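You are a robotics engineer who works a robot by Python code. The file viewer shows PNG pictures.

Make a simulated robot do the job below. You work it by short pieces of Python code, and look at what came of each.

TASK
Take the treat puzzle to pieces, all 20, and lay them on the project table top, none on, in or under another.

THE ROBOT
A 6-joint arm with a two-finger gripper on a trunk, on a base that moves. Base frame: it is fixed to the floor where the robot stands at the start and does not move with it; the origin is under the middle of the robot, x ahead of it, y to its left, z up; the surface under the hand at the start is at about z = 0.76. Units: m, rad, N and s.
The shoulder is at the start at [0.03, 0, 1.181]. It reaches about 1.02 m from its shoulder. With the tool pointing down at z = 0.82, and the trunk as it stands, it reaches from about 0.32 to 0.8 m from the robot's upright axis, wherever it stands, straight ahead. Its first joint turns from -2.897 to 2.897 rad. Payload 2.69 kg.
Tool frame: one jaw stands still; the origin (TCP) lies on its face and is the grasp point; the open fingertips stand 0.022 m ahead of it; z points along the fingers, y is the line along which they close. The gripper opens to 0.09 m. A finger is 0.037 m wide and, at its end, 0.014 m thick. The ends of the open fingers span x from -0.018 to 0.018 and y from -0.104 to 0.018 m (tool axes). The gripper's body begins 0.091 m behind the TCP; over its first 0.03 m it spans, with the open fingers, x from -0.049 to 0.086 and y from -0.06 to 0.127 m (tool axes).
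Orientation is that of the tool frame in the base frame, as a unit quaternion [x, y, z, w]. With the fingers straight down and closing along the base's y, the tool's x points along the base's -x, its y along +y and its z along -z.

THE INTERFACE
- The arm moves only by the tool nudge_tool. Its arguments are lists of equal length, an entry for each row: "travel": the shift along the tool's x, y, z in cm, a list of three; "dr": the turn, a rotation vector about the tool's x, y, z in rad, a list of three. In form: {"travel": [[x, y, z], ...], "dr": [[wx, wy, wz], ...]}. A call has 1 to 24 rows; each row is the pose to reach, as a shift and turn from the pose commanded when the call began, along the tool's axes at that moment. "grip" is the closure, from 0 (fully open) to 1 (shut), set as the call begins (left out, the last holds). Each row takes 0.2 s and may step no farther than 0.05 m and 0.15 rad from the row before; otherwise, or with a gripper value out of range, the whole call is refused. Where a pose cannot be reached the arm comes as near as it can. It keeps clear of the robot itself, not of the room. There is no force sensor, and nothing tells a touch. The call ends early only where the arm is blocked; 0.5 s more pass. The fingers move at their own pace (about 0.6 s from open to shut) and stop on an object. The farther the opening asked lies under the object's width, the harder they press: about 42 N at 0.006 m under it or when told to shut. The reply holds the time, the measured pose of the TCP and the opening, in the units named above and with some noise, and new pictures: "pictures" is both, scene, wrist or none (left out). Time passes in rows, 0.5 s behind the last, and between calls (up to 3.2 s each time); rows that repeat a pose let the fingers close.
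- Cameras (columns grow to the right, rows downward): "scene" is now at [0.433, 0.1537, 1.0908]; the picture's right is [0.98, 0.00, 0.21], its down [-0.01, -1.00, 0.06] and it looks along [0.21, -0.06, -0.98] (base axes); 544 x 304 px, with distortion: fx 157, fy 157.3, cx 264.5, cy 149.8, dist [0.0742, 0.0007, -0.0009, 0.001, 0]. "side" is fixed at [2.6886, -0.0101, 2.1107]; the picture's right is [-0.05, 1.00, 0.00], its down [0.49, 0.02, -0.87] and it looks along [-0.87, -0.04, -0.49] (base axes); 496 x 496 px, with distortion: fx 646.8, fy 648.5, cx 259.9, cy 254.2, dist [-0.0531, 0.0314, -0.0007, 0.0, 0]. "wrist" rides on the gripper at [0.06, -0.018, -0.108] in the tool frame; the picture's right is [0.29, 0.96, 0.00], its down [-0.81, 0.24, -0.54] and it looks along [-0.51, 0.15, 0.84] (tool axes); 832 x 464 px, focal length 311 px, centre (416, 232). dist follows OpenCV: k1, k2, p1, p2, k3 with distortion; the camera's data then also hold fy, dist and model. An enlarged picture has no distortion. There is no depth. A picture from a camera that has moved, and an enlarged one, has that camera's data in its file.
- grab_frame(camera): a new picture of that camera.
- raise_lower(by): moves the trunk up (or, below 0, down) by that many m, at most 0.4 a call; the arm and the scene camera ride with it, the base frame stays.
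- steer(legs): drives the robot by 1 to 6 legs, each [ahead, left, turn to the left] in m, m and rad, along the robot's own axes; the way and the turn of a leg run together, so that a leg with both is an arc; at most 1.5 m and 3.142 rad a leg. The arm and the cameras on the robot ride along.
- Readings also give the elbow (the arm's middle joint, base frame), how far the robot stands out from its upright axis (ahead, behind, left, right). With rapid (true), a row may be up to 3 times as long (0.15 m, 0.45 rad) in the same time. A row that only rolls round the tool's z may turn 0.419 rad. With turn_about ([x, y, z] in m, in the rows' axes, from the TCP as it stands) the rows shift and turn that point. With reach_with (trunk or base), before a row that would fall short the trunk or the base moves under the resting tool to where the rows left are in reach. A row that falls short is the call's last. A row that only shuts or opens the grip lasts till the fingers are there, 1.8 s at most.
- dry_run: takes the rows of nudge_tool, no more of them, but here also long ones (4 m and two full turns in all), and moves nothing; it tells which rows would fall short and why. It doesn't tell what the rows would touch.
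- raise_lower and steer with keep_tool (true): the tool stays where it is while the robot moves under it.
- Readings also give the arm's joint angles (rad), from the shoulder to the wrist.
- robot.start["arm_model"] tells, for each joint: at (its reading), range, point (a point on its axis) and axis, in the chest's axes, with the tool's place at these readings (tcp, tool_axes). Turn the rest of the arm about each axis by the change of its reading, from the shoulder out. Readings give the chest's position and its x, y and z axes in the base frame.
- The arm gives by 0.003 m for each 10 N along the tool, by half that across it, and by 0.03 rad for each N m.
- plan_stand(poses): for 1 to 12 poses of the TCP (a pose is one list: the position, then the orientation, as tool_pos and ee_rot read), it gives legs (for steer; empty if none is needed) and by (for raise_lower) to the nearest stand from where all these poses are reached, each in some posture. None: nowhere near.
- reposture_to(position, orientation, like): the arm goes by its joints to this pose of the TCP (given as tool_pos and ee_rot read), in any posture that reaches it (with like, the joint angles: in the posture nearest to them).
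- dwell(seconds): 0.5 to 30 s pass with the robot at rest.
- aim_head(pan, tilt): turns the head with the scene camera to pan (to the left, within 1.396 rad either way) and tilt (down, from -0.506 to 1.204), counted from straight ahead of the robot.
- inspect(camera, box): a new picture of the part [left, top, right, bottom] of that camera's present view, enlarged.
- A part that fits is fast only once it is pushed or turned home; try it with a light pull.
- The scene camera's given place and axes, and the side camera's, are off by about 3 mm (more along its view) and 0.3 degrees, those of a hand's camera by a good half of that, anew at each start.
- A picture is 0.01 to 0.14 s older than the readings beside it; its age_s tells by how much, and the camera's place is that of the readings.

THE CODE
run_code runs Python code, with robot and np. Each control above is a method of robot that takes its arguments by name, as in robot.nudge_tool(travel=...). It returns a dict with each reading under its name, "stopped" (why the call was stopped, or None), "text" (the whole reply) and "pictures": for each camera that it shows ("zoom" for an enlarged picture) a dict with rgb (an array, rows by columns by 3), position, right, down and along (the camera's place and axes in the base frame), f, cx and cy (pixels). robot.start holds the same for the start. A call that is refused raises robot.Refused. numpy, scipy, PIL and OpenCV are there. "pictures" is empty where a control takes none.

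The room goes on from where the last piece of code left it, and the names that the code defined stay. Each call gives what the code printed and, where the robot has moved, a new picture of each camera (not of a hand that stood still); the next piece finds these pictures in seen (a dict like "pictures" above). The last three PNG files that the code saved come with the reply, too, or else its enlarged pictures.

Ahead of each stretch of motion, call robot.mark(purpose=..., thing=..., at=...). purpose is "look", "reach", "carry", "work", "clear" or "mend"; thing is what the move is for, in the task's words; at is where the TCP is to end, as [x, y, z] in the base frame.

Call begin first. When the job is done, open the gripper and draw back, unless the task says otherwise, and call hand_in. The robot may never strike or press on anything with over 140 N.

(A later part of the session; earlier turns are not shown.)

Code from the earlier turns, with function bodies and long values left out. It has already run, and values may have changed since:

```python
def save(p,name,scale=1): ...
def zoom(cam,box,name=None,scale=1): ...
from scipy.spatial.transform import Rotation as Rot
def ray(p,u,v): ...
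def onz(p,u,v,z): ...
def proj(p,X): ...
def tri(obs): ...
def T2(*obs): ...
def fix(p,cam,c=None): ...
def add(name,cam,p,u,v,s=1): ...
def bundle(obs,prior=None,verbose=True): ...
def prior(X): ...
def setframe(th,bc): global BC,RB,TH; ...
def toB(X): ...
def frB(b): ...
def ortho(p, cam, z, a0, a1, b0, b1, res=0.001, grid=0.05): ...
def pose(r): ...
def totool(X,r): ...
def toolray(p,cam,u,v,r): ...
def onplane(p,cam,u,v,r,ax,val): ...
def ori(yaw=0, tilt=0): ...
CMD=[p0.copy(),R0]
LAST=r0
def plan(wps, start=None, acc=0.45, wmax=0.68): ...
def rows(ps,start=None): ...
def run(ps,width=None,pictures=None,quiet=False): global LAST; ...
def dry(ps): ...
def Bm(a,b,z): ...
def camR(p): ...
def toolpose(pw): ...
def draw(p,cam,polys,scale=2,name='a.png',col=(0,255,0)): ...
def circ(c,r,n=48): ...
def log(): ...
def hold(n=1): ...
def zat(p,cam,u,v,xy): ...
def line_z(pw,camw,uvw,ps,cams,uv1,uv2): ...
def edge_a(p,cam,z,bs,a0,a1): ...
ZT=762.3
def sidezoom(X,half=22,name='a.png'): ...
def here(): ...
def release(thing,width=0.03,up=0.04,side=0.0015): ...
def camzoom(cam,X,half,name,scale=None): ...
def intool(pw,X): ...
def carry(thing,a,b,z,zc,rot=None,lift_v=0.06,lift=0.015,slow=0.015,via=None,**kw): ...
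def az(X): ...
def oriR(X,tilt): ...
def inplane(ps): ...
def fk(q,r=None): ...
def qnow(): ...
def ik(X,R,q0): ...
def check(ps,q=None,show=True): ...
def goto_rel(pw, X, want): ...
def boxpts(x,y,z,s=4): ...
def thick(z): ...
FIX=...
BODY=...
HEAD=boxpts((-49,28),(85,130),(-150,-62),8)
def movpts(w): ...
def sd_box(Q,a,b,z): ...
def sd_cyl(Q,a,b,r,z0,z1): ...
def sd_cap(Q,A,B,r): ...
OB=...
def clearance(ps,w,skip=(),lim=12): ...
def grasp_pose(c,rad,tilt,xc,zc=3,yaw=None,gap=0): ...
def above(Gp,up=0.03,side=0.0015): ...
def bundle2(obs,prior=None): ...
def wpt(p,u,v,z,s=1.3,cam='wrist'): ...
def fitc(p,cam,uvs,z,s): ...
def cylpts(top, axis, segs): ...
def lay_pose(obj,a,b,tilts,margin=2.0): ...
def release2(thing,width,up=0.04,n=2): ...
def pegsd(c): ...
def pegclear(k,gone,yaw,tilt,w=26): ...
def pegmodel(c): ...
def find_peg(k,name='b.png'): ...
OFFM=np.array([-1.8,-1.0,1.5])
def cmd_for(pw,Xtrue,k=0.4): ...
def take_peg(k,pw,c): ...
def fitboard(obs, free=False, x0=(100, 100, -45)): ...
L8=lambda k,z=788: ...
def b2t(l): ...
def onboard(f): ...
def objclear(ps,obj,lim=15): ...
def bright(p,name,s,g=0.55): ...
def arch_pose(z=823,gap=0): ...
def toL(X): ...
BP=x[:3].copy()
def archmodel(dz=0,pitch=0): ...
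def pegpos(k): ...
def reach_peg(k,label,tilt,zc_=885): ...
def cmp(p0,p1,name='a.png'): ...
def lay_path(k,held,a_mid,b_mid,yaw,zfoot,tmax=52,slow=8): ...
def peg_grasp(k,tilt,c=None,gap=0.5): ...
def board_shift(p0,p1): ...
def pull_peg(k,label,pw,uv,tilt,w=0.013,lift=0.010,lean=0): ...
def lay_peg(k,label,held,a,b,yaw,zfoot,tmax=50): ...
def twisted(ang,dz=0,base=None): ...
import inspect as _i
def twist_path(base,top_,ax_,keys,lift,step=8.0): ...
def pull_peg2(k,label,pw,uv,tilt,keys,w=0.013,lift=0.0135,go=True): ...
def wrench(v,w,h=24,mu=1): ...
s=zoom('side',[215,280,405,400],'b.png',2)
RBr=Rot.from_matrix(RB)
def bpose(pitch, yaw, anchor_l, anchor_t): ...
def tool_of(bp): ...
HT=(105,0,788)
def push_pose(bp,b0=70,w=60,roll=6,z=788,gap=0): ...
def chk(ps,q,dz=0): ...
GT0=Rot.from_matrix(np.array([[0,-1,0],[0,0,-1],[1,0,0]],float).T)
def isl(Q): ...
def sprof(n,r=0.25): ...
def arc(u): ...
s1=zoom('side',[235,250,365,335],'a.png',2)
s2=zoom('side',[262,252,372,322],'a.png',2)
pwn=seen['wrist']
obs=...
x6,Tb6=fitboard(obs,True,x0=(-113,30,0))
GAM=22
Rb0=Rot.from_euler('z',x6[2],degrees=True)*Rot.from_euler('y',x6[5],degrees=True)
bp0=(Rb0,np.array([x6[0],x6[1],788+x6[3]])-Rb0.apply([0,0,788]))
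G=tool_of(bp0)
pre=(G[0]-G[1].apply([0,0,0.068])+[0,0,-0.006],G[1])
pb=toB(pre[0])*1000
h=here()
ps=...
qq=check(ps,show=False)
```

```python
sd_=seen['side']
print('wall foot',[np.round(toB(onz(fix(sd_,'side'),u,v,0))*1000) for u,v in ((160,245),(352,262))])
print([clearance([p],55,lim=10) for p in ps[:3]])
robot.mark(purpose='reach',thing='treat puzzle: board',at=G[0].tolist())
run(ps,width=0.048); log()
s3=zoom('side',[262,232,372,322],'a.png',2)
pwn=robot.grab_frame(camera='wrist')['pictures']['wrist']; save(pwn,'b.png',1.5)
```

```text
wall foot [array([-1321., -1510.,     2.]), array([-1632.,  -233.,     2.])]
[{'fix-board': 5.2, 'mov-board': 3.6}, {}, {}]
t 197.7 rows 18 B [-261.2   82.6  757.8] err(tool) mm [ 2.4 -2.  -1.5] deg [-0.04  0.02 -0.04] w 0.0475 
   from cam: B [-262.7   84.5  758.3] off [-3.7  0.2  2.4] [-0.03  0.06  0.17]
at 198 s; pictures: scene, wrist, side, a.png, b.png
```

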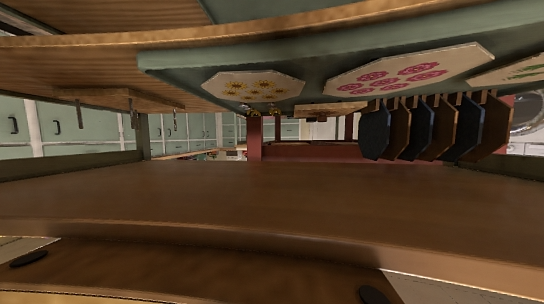

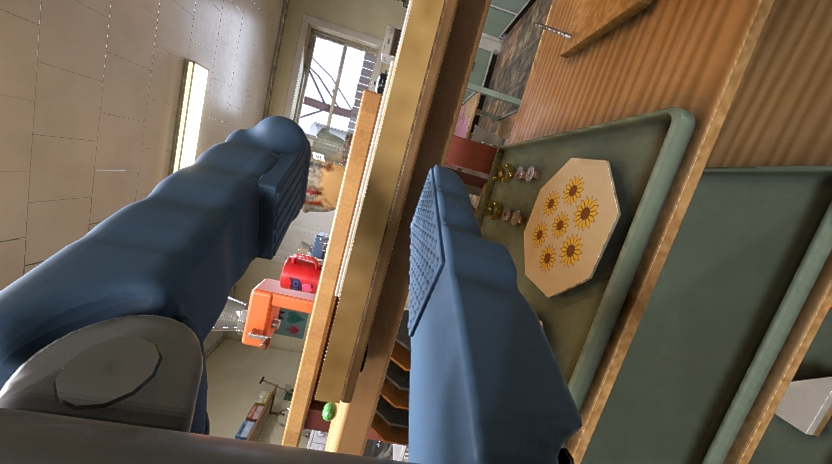

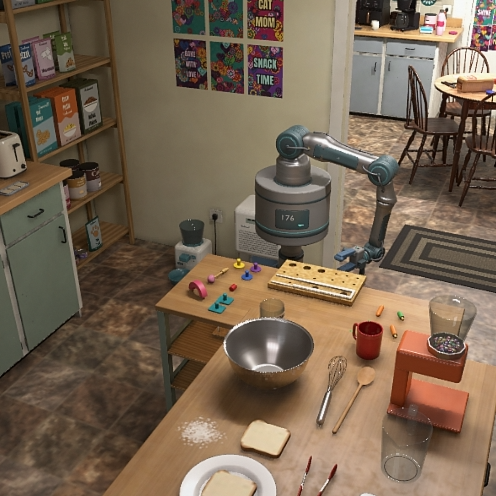

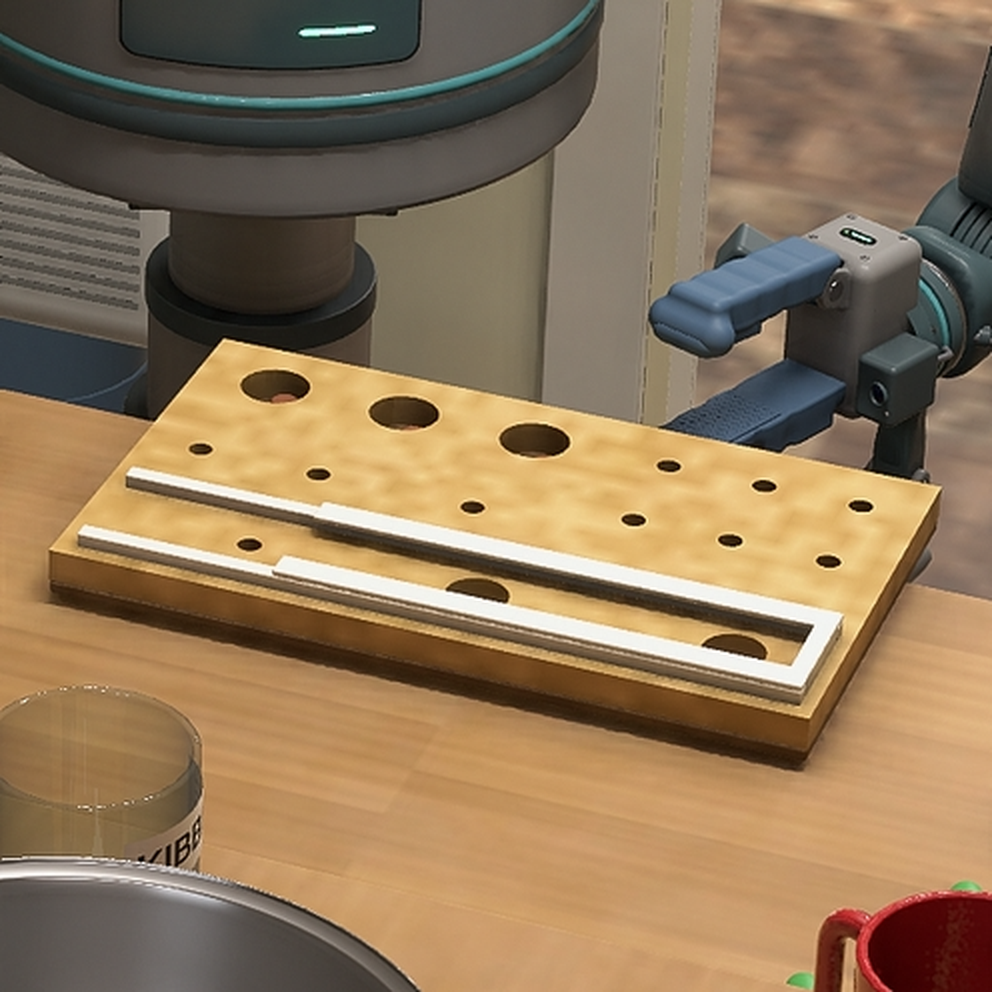

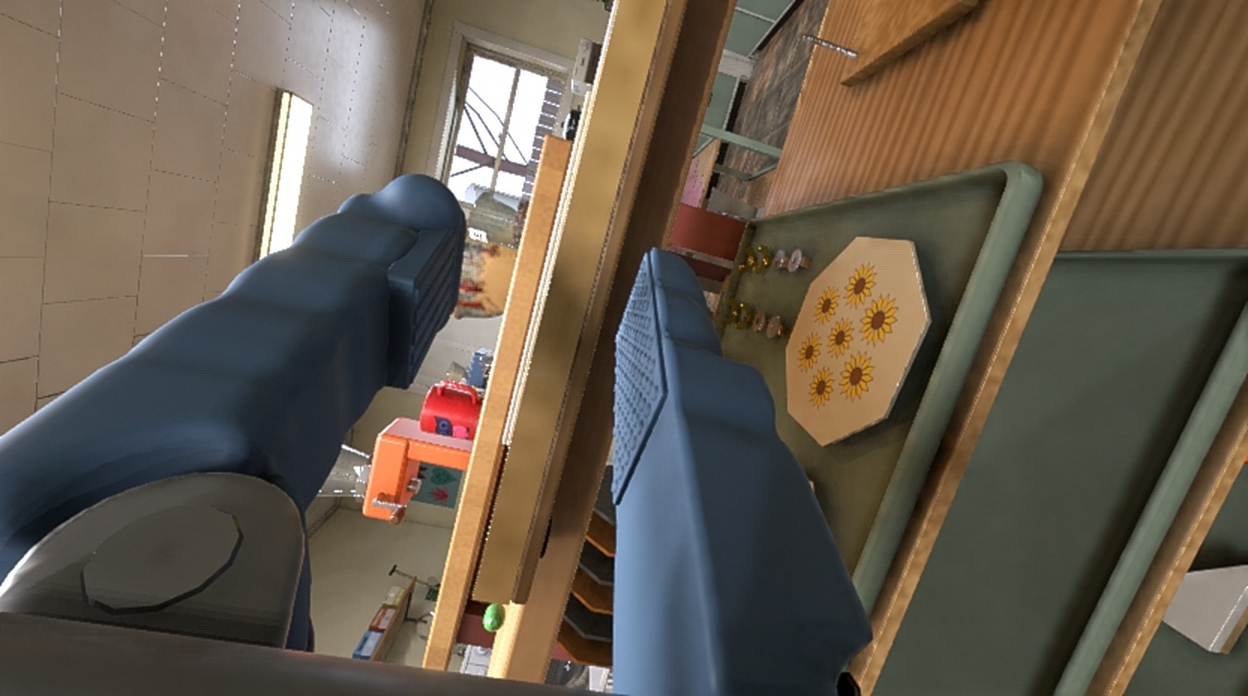

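```python
def bl(l,bp=None): 
    Rb,t=bp or bp0; return Bm(*(Rb.apply(l)+t))
line=lambda A,B_,n=30:np.linspace(A,B_,n)
pz=zoom('wrist',[280,120,520,255])
polys=[line(bl((-105,-170,z)),bl((-105,169,z))) for z in (788,773,767)]+[line(Bm(-164.5,-200,ZT),Bm(-164.5,250,ZT))]
draw(pz,'wrist',polys,1.5,'a.png')
psn=robot.grab_frame(camera='scene')['pictures']['scene']; q=fix(psn,'scene'); print('scene cam',toB(q['position'])*1000)
draw(psn,'scene',polys+[line(bl((-105,b,767)),bl((-54,b,767))) for b in (-170,169)],2,'b.png')
for uv in ((29,258),(375,297)):
    X=wpt(psn,*uv,758,1,'scene'); print('foot',np.round(toL(X),1))
pj=zoom('wrist',[270,110,390,230],'c.png',1.2)
```

```text
scene cam [-316.1277  131.6956  645.6108]
foot [ -84.  -151.9  758. ]
foot [-82.6 148.5 758. ]
at 198 s; pictures: a.png, b.png, c.png
```

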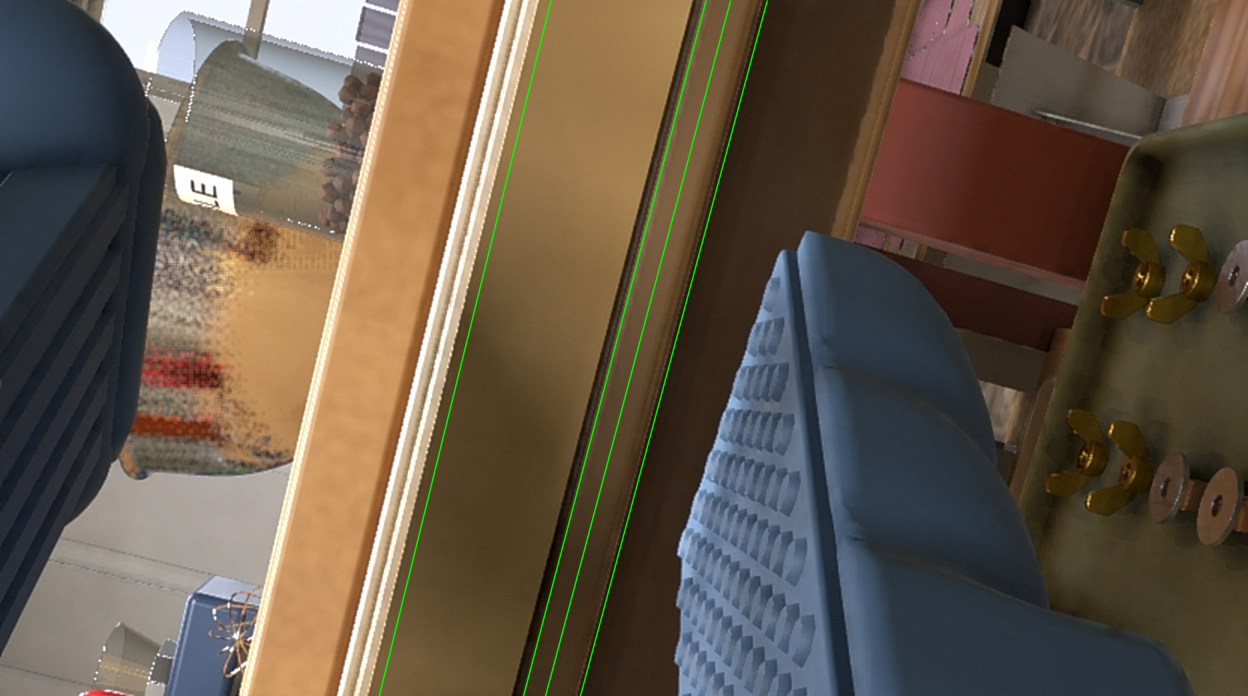

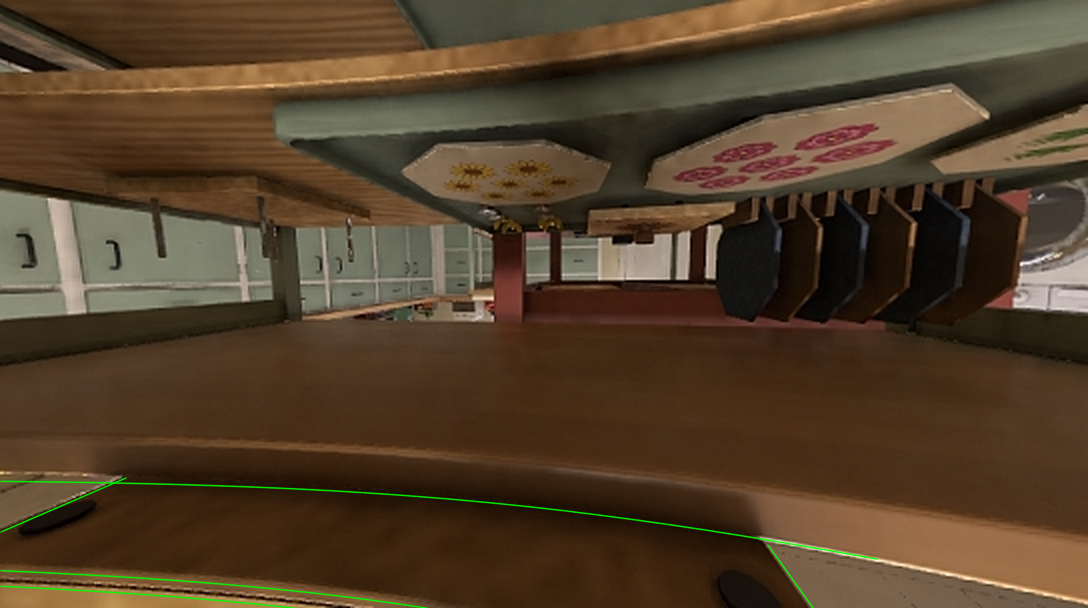

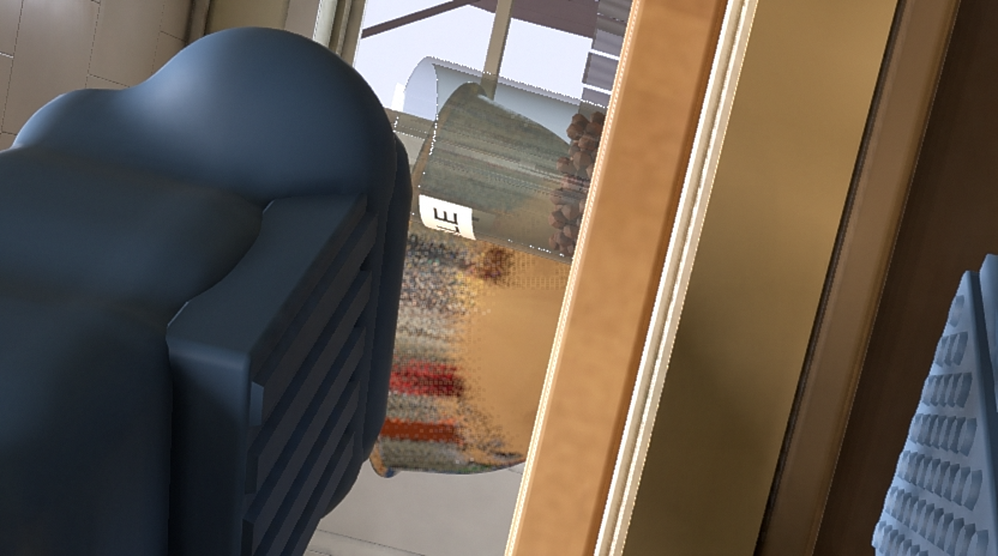

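```python
X,res=tri([(fix(pj,'wrist'),405/1.2,125/1.2),(fix(s,'side'),297/2,312/2)]); print('jar rim',toB(X)*1000,res)
JAR=toB(X)*1000
X,res=tri([(fix(pj,'wrist'),378/1.2,470/1.2),(fix(s,'side'),515/2,505/2)]); print('bowl left rim',toB(X)*1000,res)
off=RB@np.array([-3.4,0.2,2.4])/1000
Gc=G[0]-off+[0,0,-0.002]
ps=plan([(Gc+[0,0,-0.0040],G[1],0.09,0.002),(Gc,None,0.02)]); print(len(ps),clearance([(p+off,R) for p,R in ps],48,skip=['board'],lim=12))
run(ps); log()
r=run(hold(1),width=0.0); pt,Rt=log()
s4=zoom('side',[262,232,372,322],'a.png',2); print(board_shift(s3,s4)); zoom('wrist',[280,120,520,255],'b.png',1.3);
```

```text
jar rim [378.8506  55.9198 968.1704] [0.0025 0.0025]
bowl left rim [531.4567 257.2064 983.9922] [0.0023 0.0023]
6 {'fix-table': 3.8}
t 199.3 rows 6 B [-193.7   59.1  759.7] err(tool) mm [ 1.4 -0.8 -1.3] deg [-0.04  0.02 -0.04] w 0.0475 
   from cam: B [-194.5   58.6  759.2] off [-2.5 -1.3  0.3] [-0.    0.12  0.18]
t 200.1 rows 1 B [-194.    58.7  762.5] err(tool) mm [ 1.8 -3.6 -1.3] deg [ 0.11  0.02 -0.1 ] w 0.0215 
   from cam: B [-193.8   58.9  761.9] off [-1.7 -1.   2.9] [0.07 0.16 0.24]
[(0, 0, 0.89), (0, 0, 1.0), (0, 0, 1.0), (0, 0, 1.0)]
at 200 s; pictures: scene, wrist, side, a.png, b.png
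```

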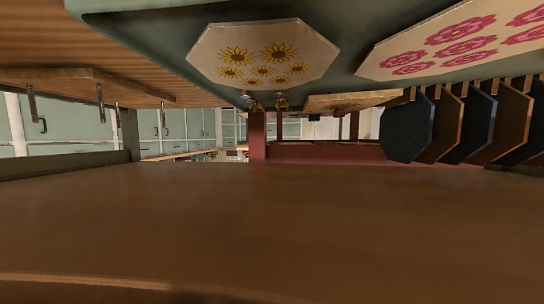

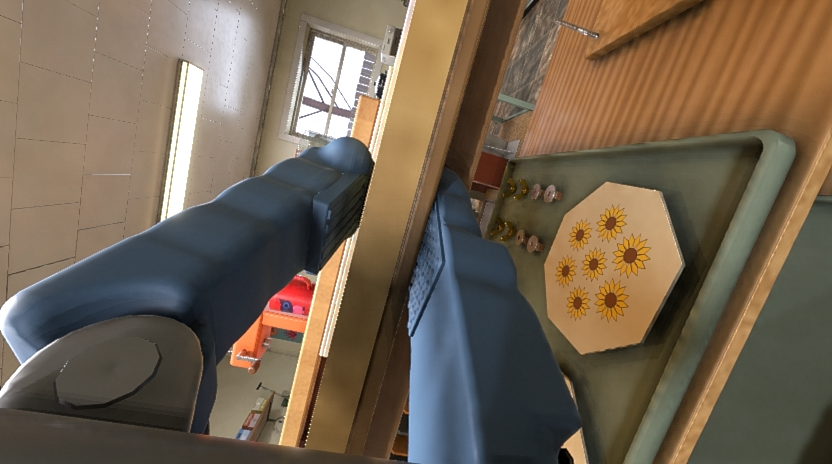

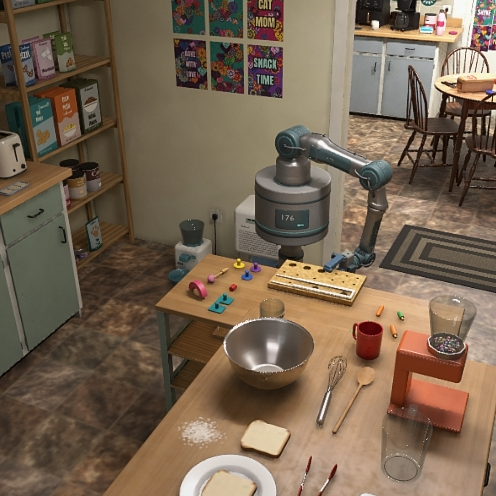

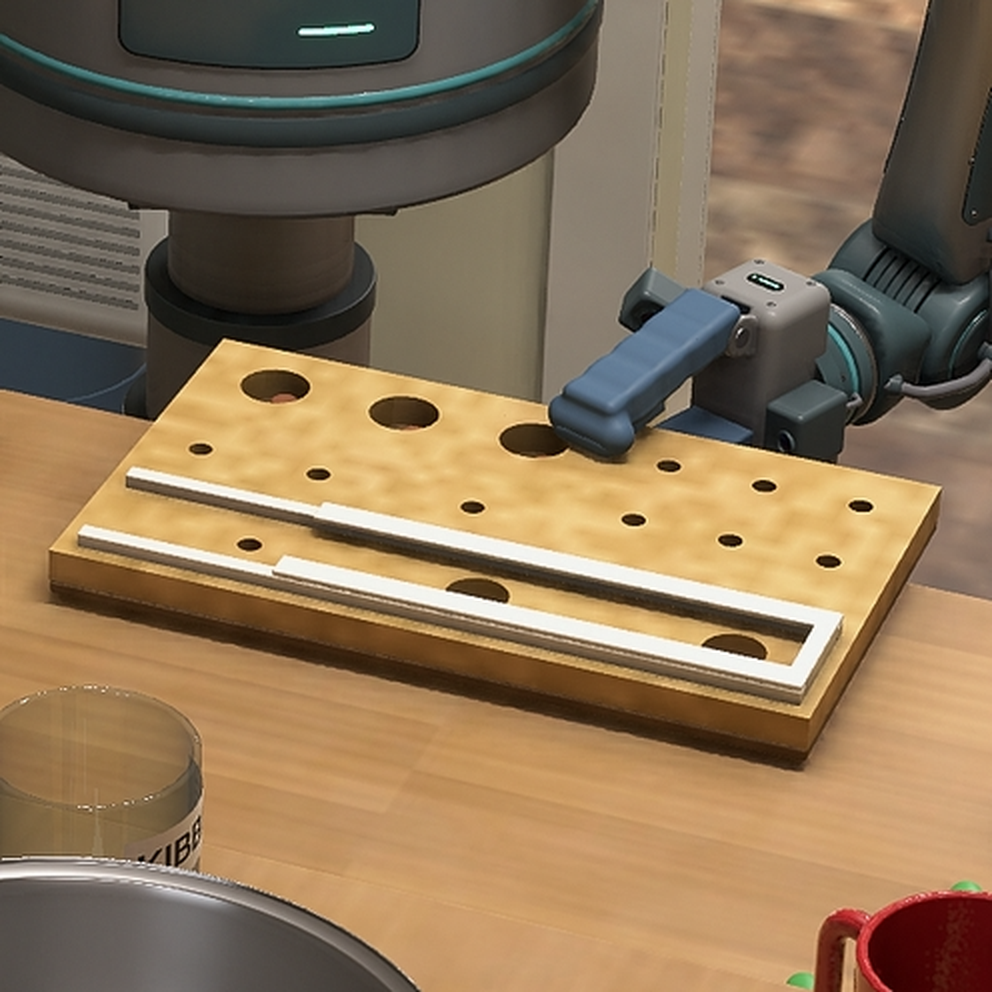

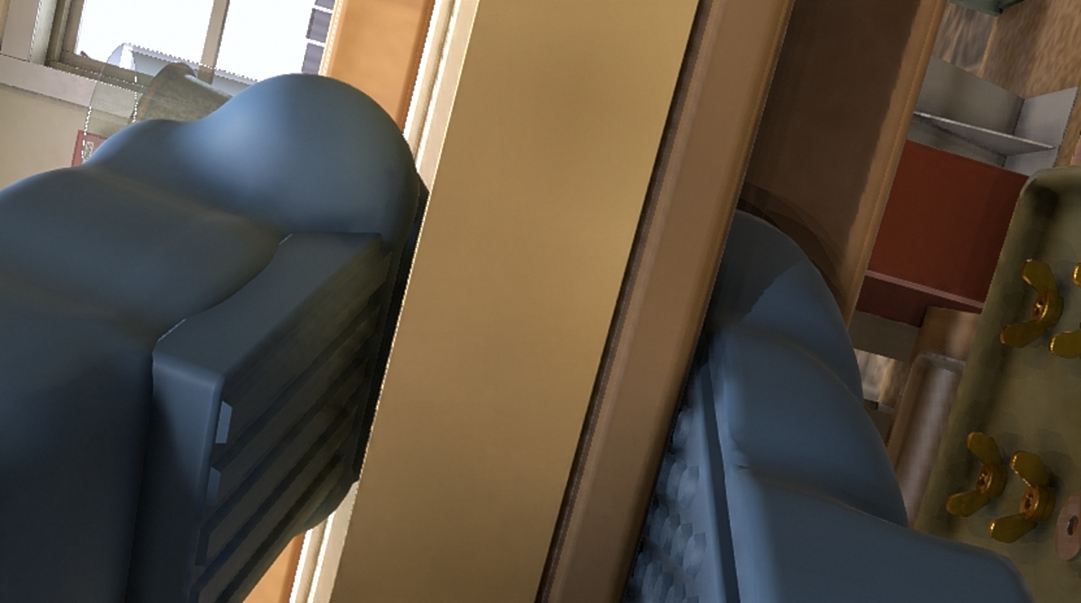

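```python
from scipy.interpolate import PchipInterpolator as PCH
GT=bp0[0].inv()*RBr.inv()*Rt; GP=bp0[0].inv().apply(toB(pt)*1000-bp0[1]); print('GP',GP,'GT err',np.degrees((GT.inv()*Rot.from_euler('z',-GAM,degrees=True)*GT0).as_rotvec()))
OB['jar']=lambda Q:np.hypot(np.maximum(np.hypot(Q[:,0]-JAR[0],Q[:,1]-JAR[1])-42,0),np.maximum(Q[:,2]-972,0))
OB['mug']=lambda Q:np.hypot(np.maximum(np.hypot(Q[:,0]-364,Q[:,1]-365)-62,0),np.maximum(Q[:,2]-970,0))
OB['bowl']=lambda Q:np.hypot(np.maximum(np.hypot(Q[:,0]-570,Q[:,1]-125)-150,0),np.maximum(Q[:,2]-988,0))
BRD=np.concatenate([boxpts((-105,105),(-170.5,169),(773,788),12),boxpts((-104,104),(-169.5,168),(766,767),12),boxpts((34,98),(-160,160),(797,798),12)]+[np.array([[a+d,b,762.3] for a in (-83,83) for b in (-150,150) for d in (-8,8)])])
def bplace(p,yaw,anchor_l,ab,c):
    Rb,t=bpose(p,yaw,anchor_l,(ab[0],ab[1],0)); t[2]+=ZT+c-(Rb.apply(BRD)+t)[:,2].min(); return Rb,t
def bclear(bps,lim=40):
    res={}
    for Rb,t in bps:
        Q=Rb.apply(BRD)+t
        for n,f_ in OB.items():
            if n in ('board','rail','lip','table'): continue
            d=f_(Q).min()
            if d<lim: res[n]=round(float(min(d,res.get(n,99))),1)
    return res
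def timed(fn,n,r=0.22,u0=0,u1=1):
    U=np.linspace(u0,u1,240); T_=[tool_of(fn(u)) for u in U]
    d=np.array([max((a[1].inv()*b[1]).magnitude()/0.14,np.linalg.norm(a[0]-b[0])/0.03) for a,b in zip(T_[:-1],T_[1:])]); S=np.r_[0,np.cumsum(d)]
    if n is None: n=int(np.ceil(S[-1]/(1-r)))
    return [fn(u) for u in np.interp(sprof(n,r)*S[-1],S,U)]
HB=np.array([104,0,766.]); A0=(bp0[0].apply(HB)+bp0[1]); print('far bottom edge',A0)
def up(u):
    p=np.interp(u,[0,1],[-1.3,76]); y=PCH([0,0.8,1],[1.2,1.2,-14])(u); c=PCH([0,0.7,1],[0,0,32])(u); a=A0[0]+PCH([0,0.75,1],[0,0,18])(u)
    Rb,t=bplace(p,y,HB,(a,A0[1]),c)
    if p<1.5:   # near feet still hang beyond the table's edge
        Rb,t=bpose(p,y,HB,(a,A0[1],A0[2]))
    return Rb,t
CEN=np.array([0,0,777.]); e1=up(1); C1=e1[0].apply(CEN)+e1[1]
YP=-177; AP=(238,-10)
e2=bplace(98,YP,HT,AP,14); C2=e2[0].apply(CEN)+e2[1]; print(C1,C2)
def turn(u):
    y=np.interp(u,[0,1],[-14,YP]); p=PCH([0,0.6,1],[76,78,98])(u); c=PCH([0,0.2,0.75,1],[32,45,42,14])(u)
    return bplace(p,y,CEN,(PCH([0,0.5,1],[C1[0],45,C2[0]])(u),np.interp(u,[0,1],[C1[1],C2[1]])),c)
def pour(p): return bplace(p,YP,HT,AP,float(np.interp(p,[98,104],[14,0.5])))
B1=timed(up,None); B2=timed(turn,24,0.12); B3=[pour(p) for p in range(100,151,2)]
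q=qnow()
for nm,Bs in (('up',B1),('turn',B2),('pour',B3)):
    pp=[tool_of(b) for b in Bs]; qq=check(pp,q,show=False); q=qq[-1]
    print(nm,len(pp),'max step',round(max((a[1].inv()*b[1]).magnitude() for a,b in zip(pp[:-1],pp[1:])),3),round(max(np.linalg.norm(a[0]-b[0]) for a,b in zip(pp[:-1],pp[1:])),3),'q',np.round(qq.min(0),2),np.round(qq.max(0),2),'dq',np.round(np.abs(np.diff(qq,axis=0)).max(0),2))
    print('    hand',clearance(pp,22,skip=['board','rail','lip'],lim=45),'board',bclear(Bs))
print(np.round(qq[::2,3:],2).T)
print([np.round(toB(tool_of(b)[0])*1000,1) for b in B1[:4]])
```

```text
GP [-83.8915  16.7962 767.0106] GT err [-0.0685 -0.162  -0.2422]
far bottom edge [ -5.6032  45.9687 765.171 ]
[ -1.6595  49.4733 897.8719] [234.2849 -10.1947 881.8091]
up 14 max step 0.137 0.029 q [-0.94  0.74  1.57 -1.55  0.74 -0.24] [-0.35  1.58  2.12 -0.49  1.55  1.73] dq [0.08 0.13 0.15 0.24 0.12 0.33]
    hand {'fix-table': 2.3, 'mov-table': 32.3} board {}
turn 24 max step 0.138 0.019 q [-0.34  0.82  0.64 -0.48  0.95 -0.23] [0.22 1.23 1.56 0.46 1.65 1.4 ] dq [0.04 0.04 0.07 0.05 0.13 0.1 ]
    hand {} board {'S2l': 34.7, 'island': 25.5}
pour 26 max step 0.035 0.008 q [ 0.15  0.86  1.05  0.49  0.32 -1.33] [0.22 1.08 2.07 2.87 1.04 1.35] dq [0.   0.03 0.08 0.22 0.08 0.23]
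    hand {} board {'S2l': 30.1, 'island': 28.0}
[[ 0.49  0.57  0.67  0.83  1.09  1.46  1.89  2.24  2.48  2.63  2.73  2.8   2.85]
 [ 0.87  0.72  0.59  0.47  0.38  0.33  0.33  0.39  0.48  0.6   0.72  0.85  0.98]
 [ 1.35  1.24  1.1   0.91  0.63  0.24 -0.21 -0.59 -0.85 -1.02 -1.15 -1.24 -1.31]]
[array([-193.8,   58.8,  766.1]), array([-193.3,   58.8,  778.3]), array([-190.7,   58.9,  797.5]), array([-184.4,   59. ,  821. ])]
at 200 s; pictures: none, as the robot has not moved
```

```python
OF=RB@OFFM/1000
cm=lambda Bs:[(tool_of(b)[0]-OF,tool_of(b)[1]) for b in Bs]
B1=timed(up,17,0.25); ps=cm(B1); print(dry(ps))
robot.mark(purpose='work',thing='treat puzzle: board, to tip the treats out',at=ps[-1][0].tolist())
run(ps); pt,Rt=log()
def bnow(pt,Rt):
    Rb=RBr.inv()*Rt*GT.inv(); return Rb,toB(pt)*1000-Rb.apply(GP)
def outline(bp): 
    return [np.array([bl((a,b,z),bp) for a,b in ((-105,-170.5),(105,-170.5),(105,169),(-105,169),(-105,-170.5))]) for z in (788,766)]
bn=bnow(pt,Rt); s5=zoom('side',[245,205,385,335]); draw(s5,'side',outline(bn),2,'a.png')
print('lowest',(bn[0].apply(BRD)+bn[1])[:,2].min())
```

```text
every row is in reach
t 204.0 rows 17 B [-26.7  74.3 977.2] err(tool) mm [ 1.   1.3 -2. ] deg [ 0.05 -0.44 -0.23] w 0.0215 
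   from cam: B [-27.2  74.6 976.8] off [-2.3  0.6  1.5] [-0.12 -0.48 -0.21]
lowest 792.7343703292247
at 204 s; pictures: scene, wrist, side, a.png
```

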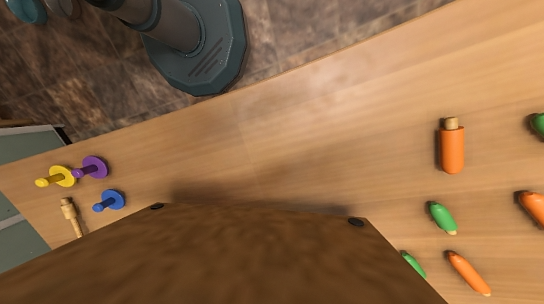

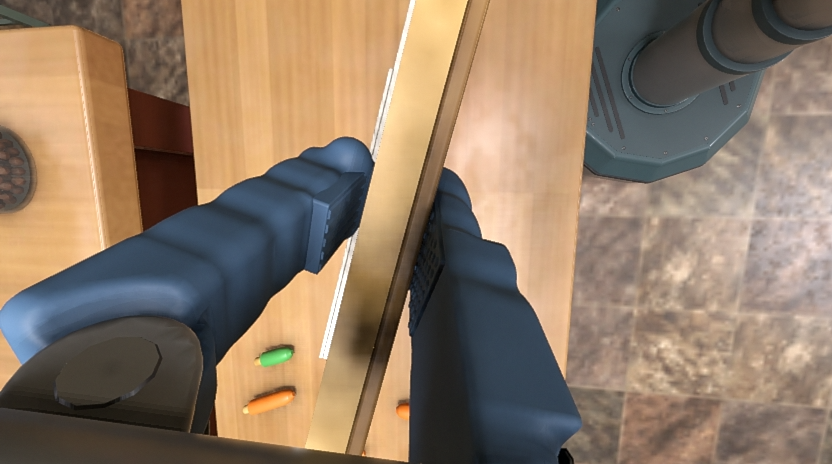

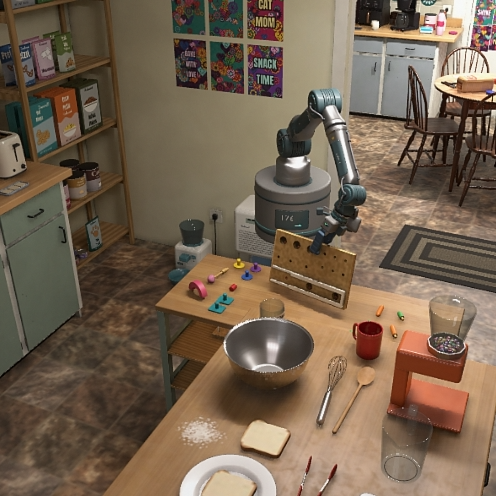

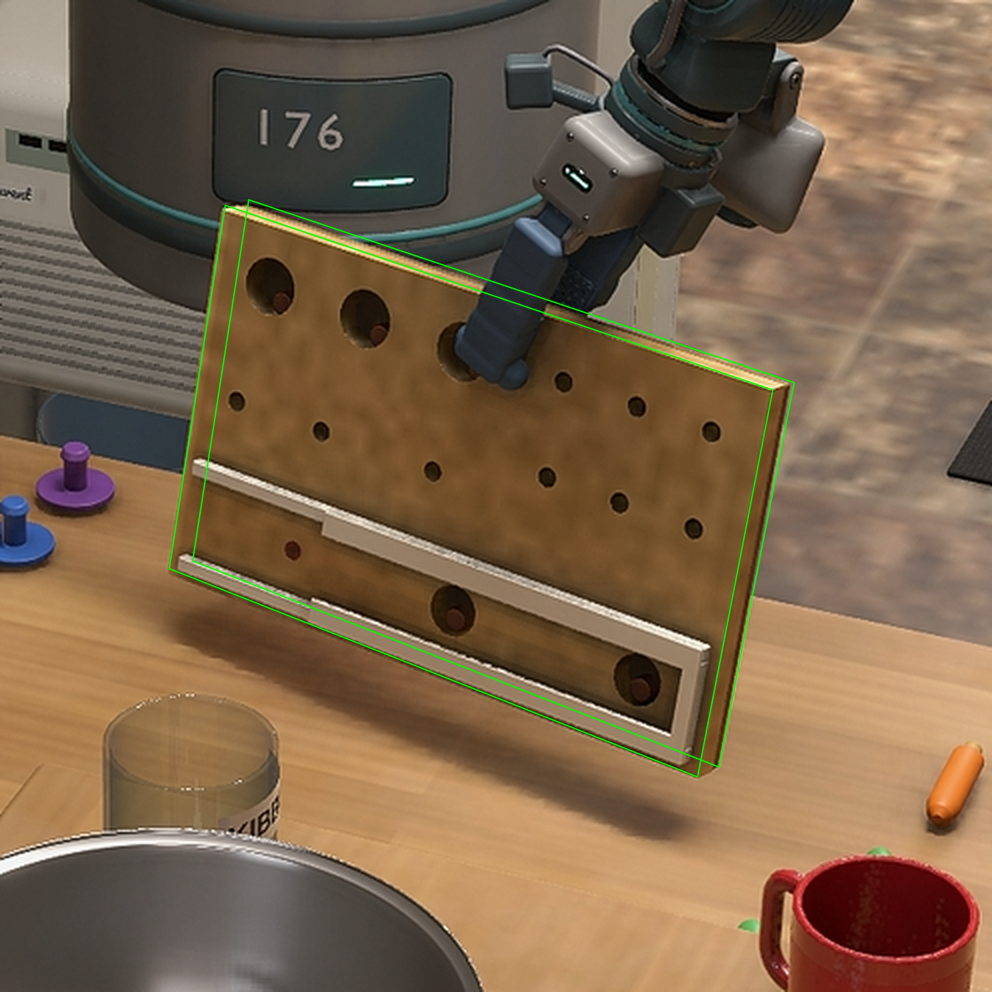

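```python
sidezoom(bl(L8('hR'),bn),20,'a.png'); sidezoom(bl((-70,-50,788),bn),24,'b.png'); sidezoom(bl((65,70,788),bn),24,'c.png');
```

```text
at 204 s; pictures: a.png, b.png, c.png
```

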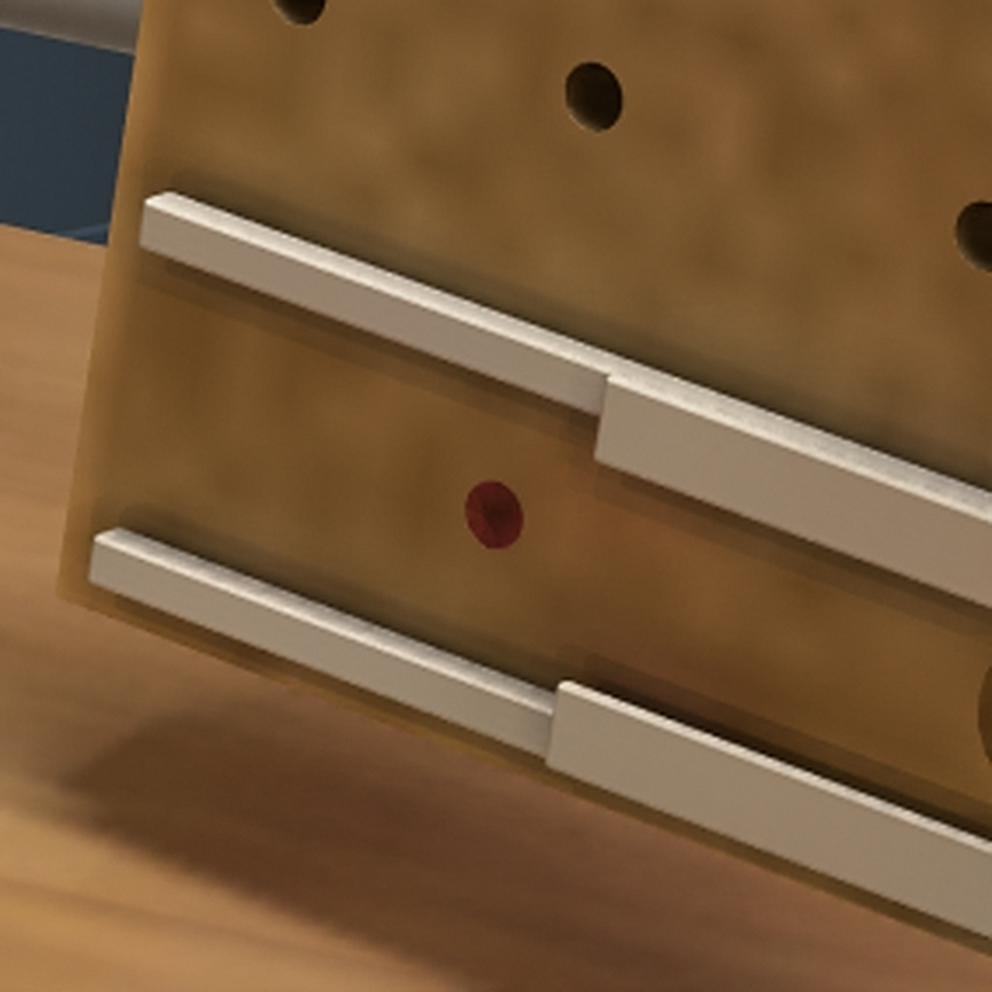

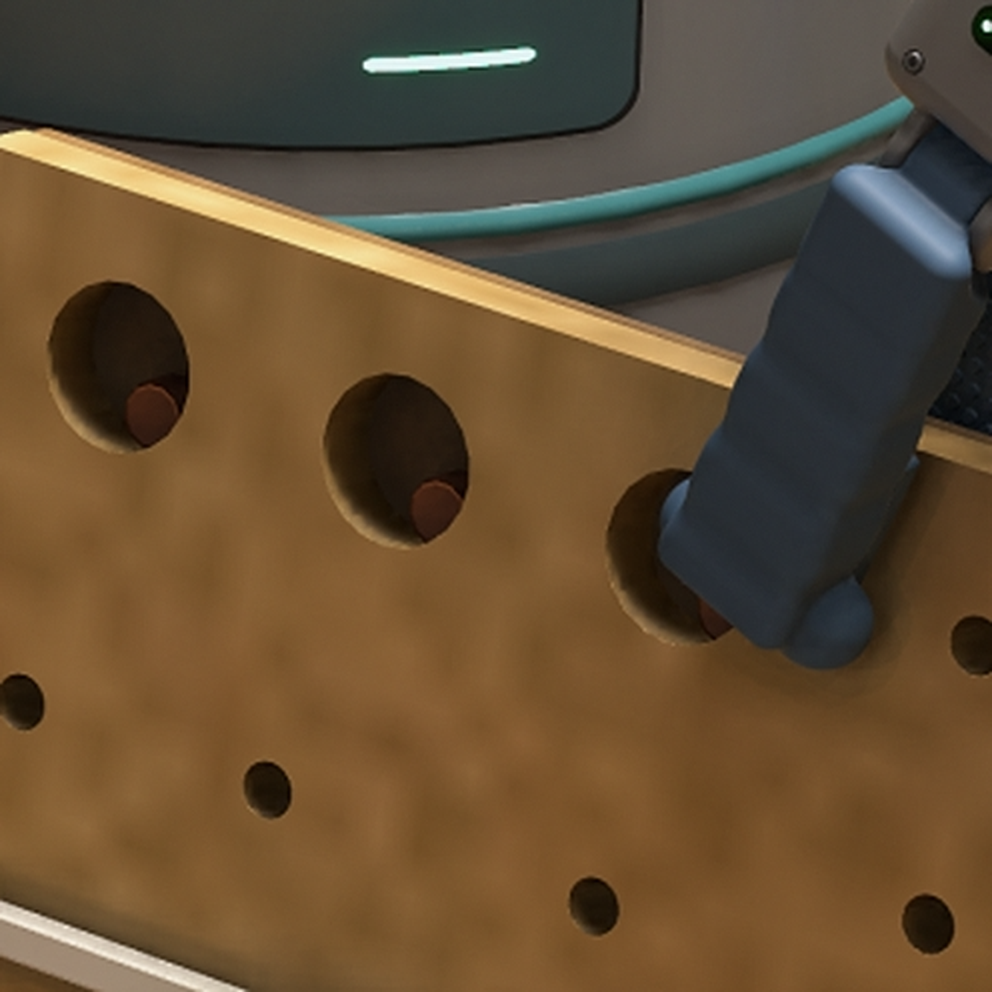

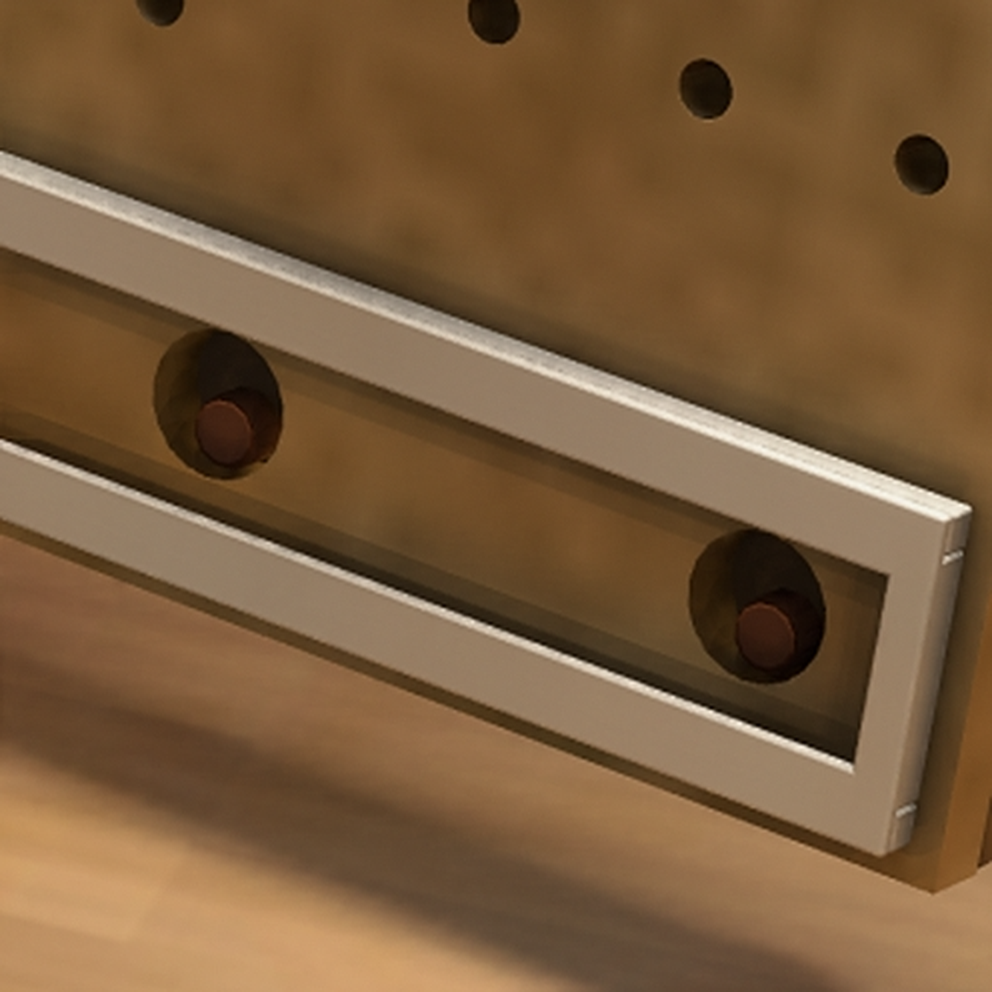

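```python
ps=cm(B2); d_=dry(ps); print(d_); assert 'every row' in d_
robot.mark(purpose='carry',thing='treat puzzle: board with the five treats',at=ps[-1][0].tolist())
run(ps); pt,Rt=log()
bn=bnow(pt,Rt); s5=zoom('side',[225,225,365,365]); draw(s5,'side',outline(bn),2,'a.png')
print('lowest',(bn[0].apply(BRD)+bn[1])[:,2].min(),bclear([bn]))
pwn=robot.grab_frame(camera='wrist')['pictures']['wrist']; draw(pwn,'wrist',[line(p[i],p[i+1]) for p in outline(bn) for i in range(4)],1.5,'b.png')
```

```text
every row is in reach
t 210.2 rows 24 B [233.2 -23.9 966.3] err(tool) mm [ 2.8 -1.7 -0.8] deg [ 0.18 -0.03 -0.25] w 0.0215 
   from cam: B [232.4 -25.3 966.5] off [-2.8  0.8  1.8] [-0.03  0.05 -0.13]
lowest 776.4577070192718 {'S2l': 36.2, 'island': 26.1}
at 210 s; pictures: scene, wrist, side, a.png, b.png
```

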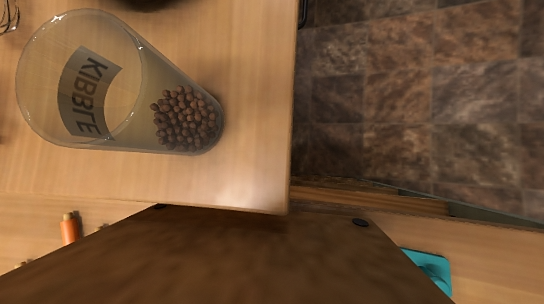

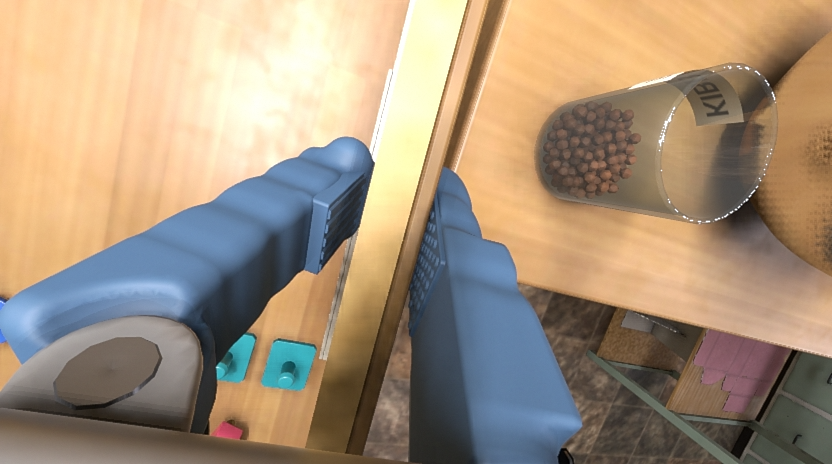

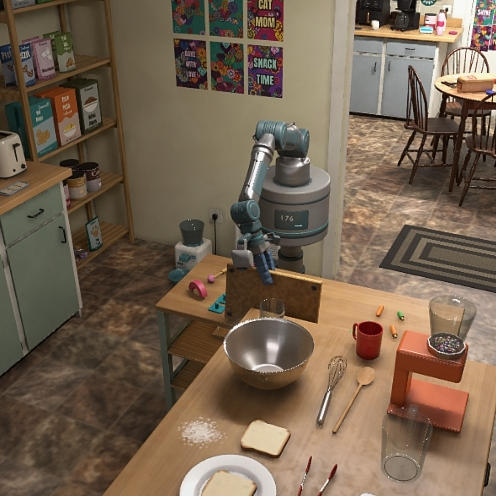

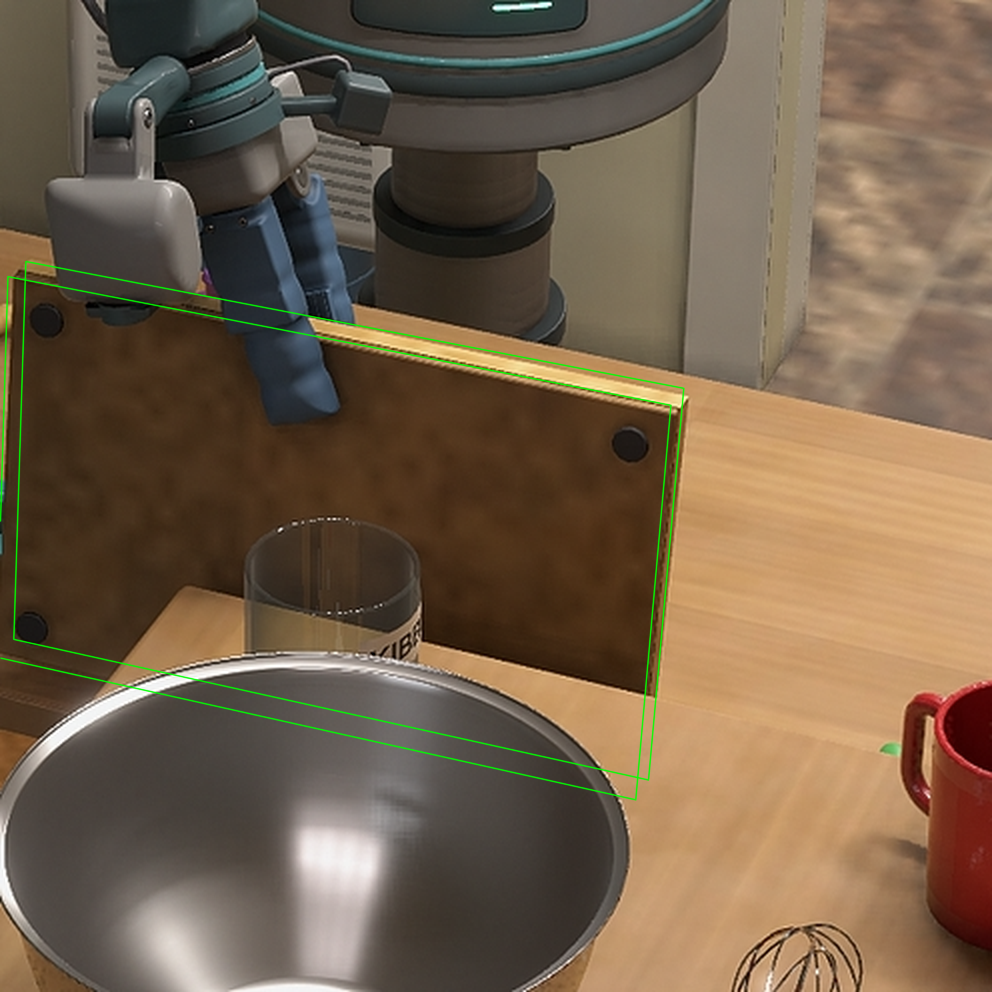

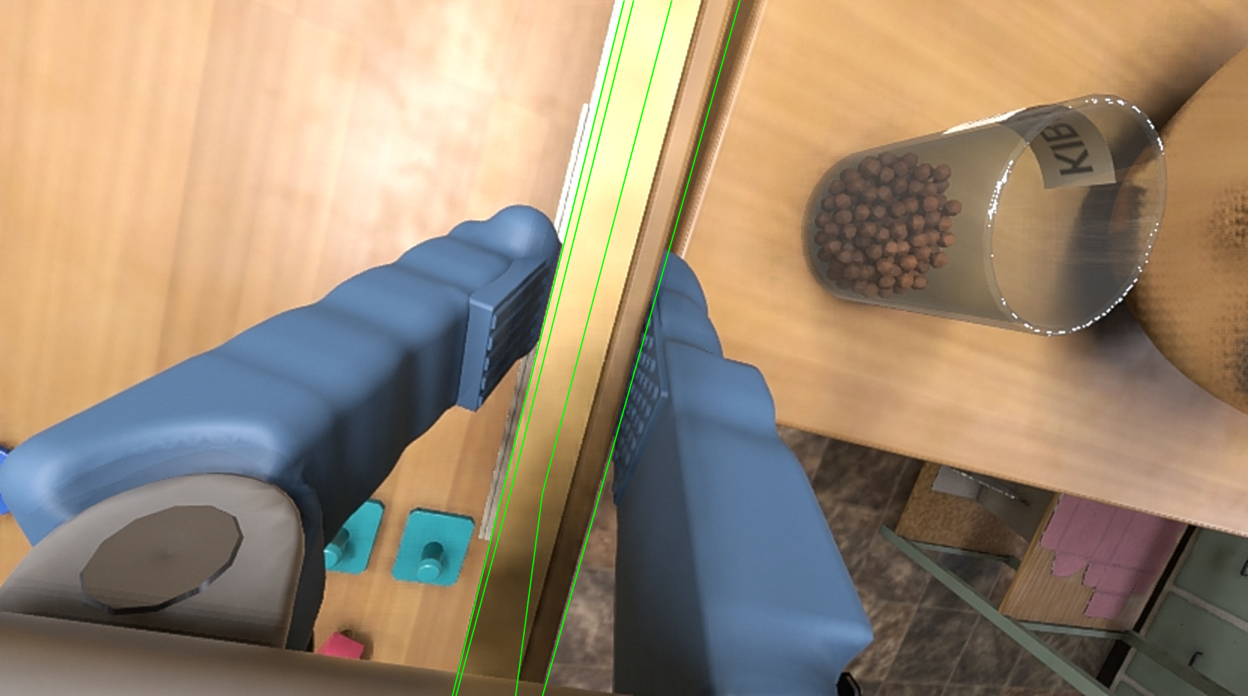

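```python
def pour(p): return bplace(p,YP,HT,AP,float(PCH([98,106,150],[14,2.5,2.0])(p)))
pit=[99.5,102,105,108,111,113.5,116,118,120,122,124,126,128,130,132,133.7,135]
Bs=[pour(p) for p in pit]; ps=cm(Bs); d_=dry(ps); print(d_); assert 'every row' in d_
robot.mark(purpose='work',thing='treat puzzle: pour the five treats onto the table',at=ps[-1][0].tolist())
run(ps); pt,Rt=log()
bn=bnow(pt,Rt); s5=zoom('side',[225,225,365,365]); draw(s5,'side',outline(bn),2,'a.png')
print('lowest',(bn[0].apply(BRD)+bn[1])[:,2].min(),LAST['joint angles'])
pwn=robot.grab_frame(camera='wrist')['pictures']['wrist']; save(pwn,'b.png',1.5)
```

```text
every row is in reach
t 213.8 rows 17 B [120.5 -32.5 915.1] err(tool) mm [ 0.6  0.  -2.4] deg [0.05 0.05 0.11] w 0.0215 
   from cam: B [118.6 -33.2 914.9] off [-3.5 -1.2  1.5] [0.25 0.18 0.32]
lowest 763.0253875330385 [0.171, 0.862, 0.0, 1.965, 2.609, 0.574, -0.995]
at 214 s; pictures: scene, wrist, side, a.png, b.png
```

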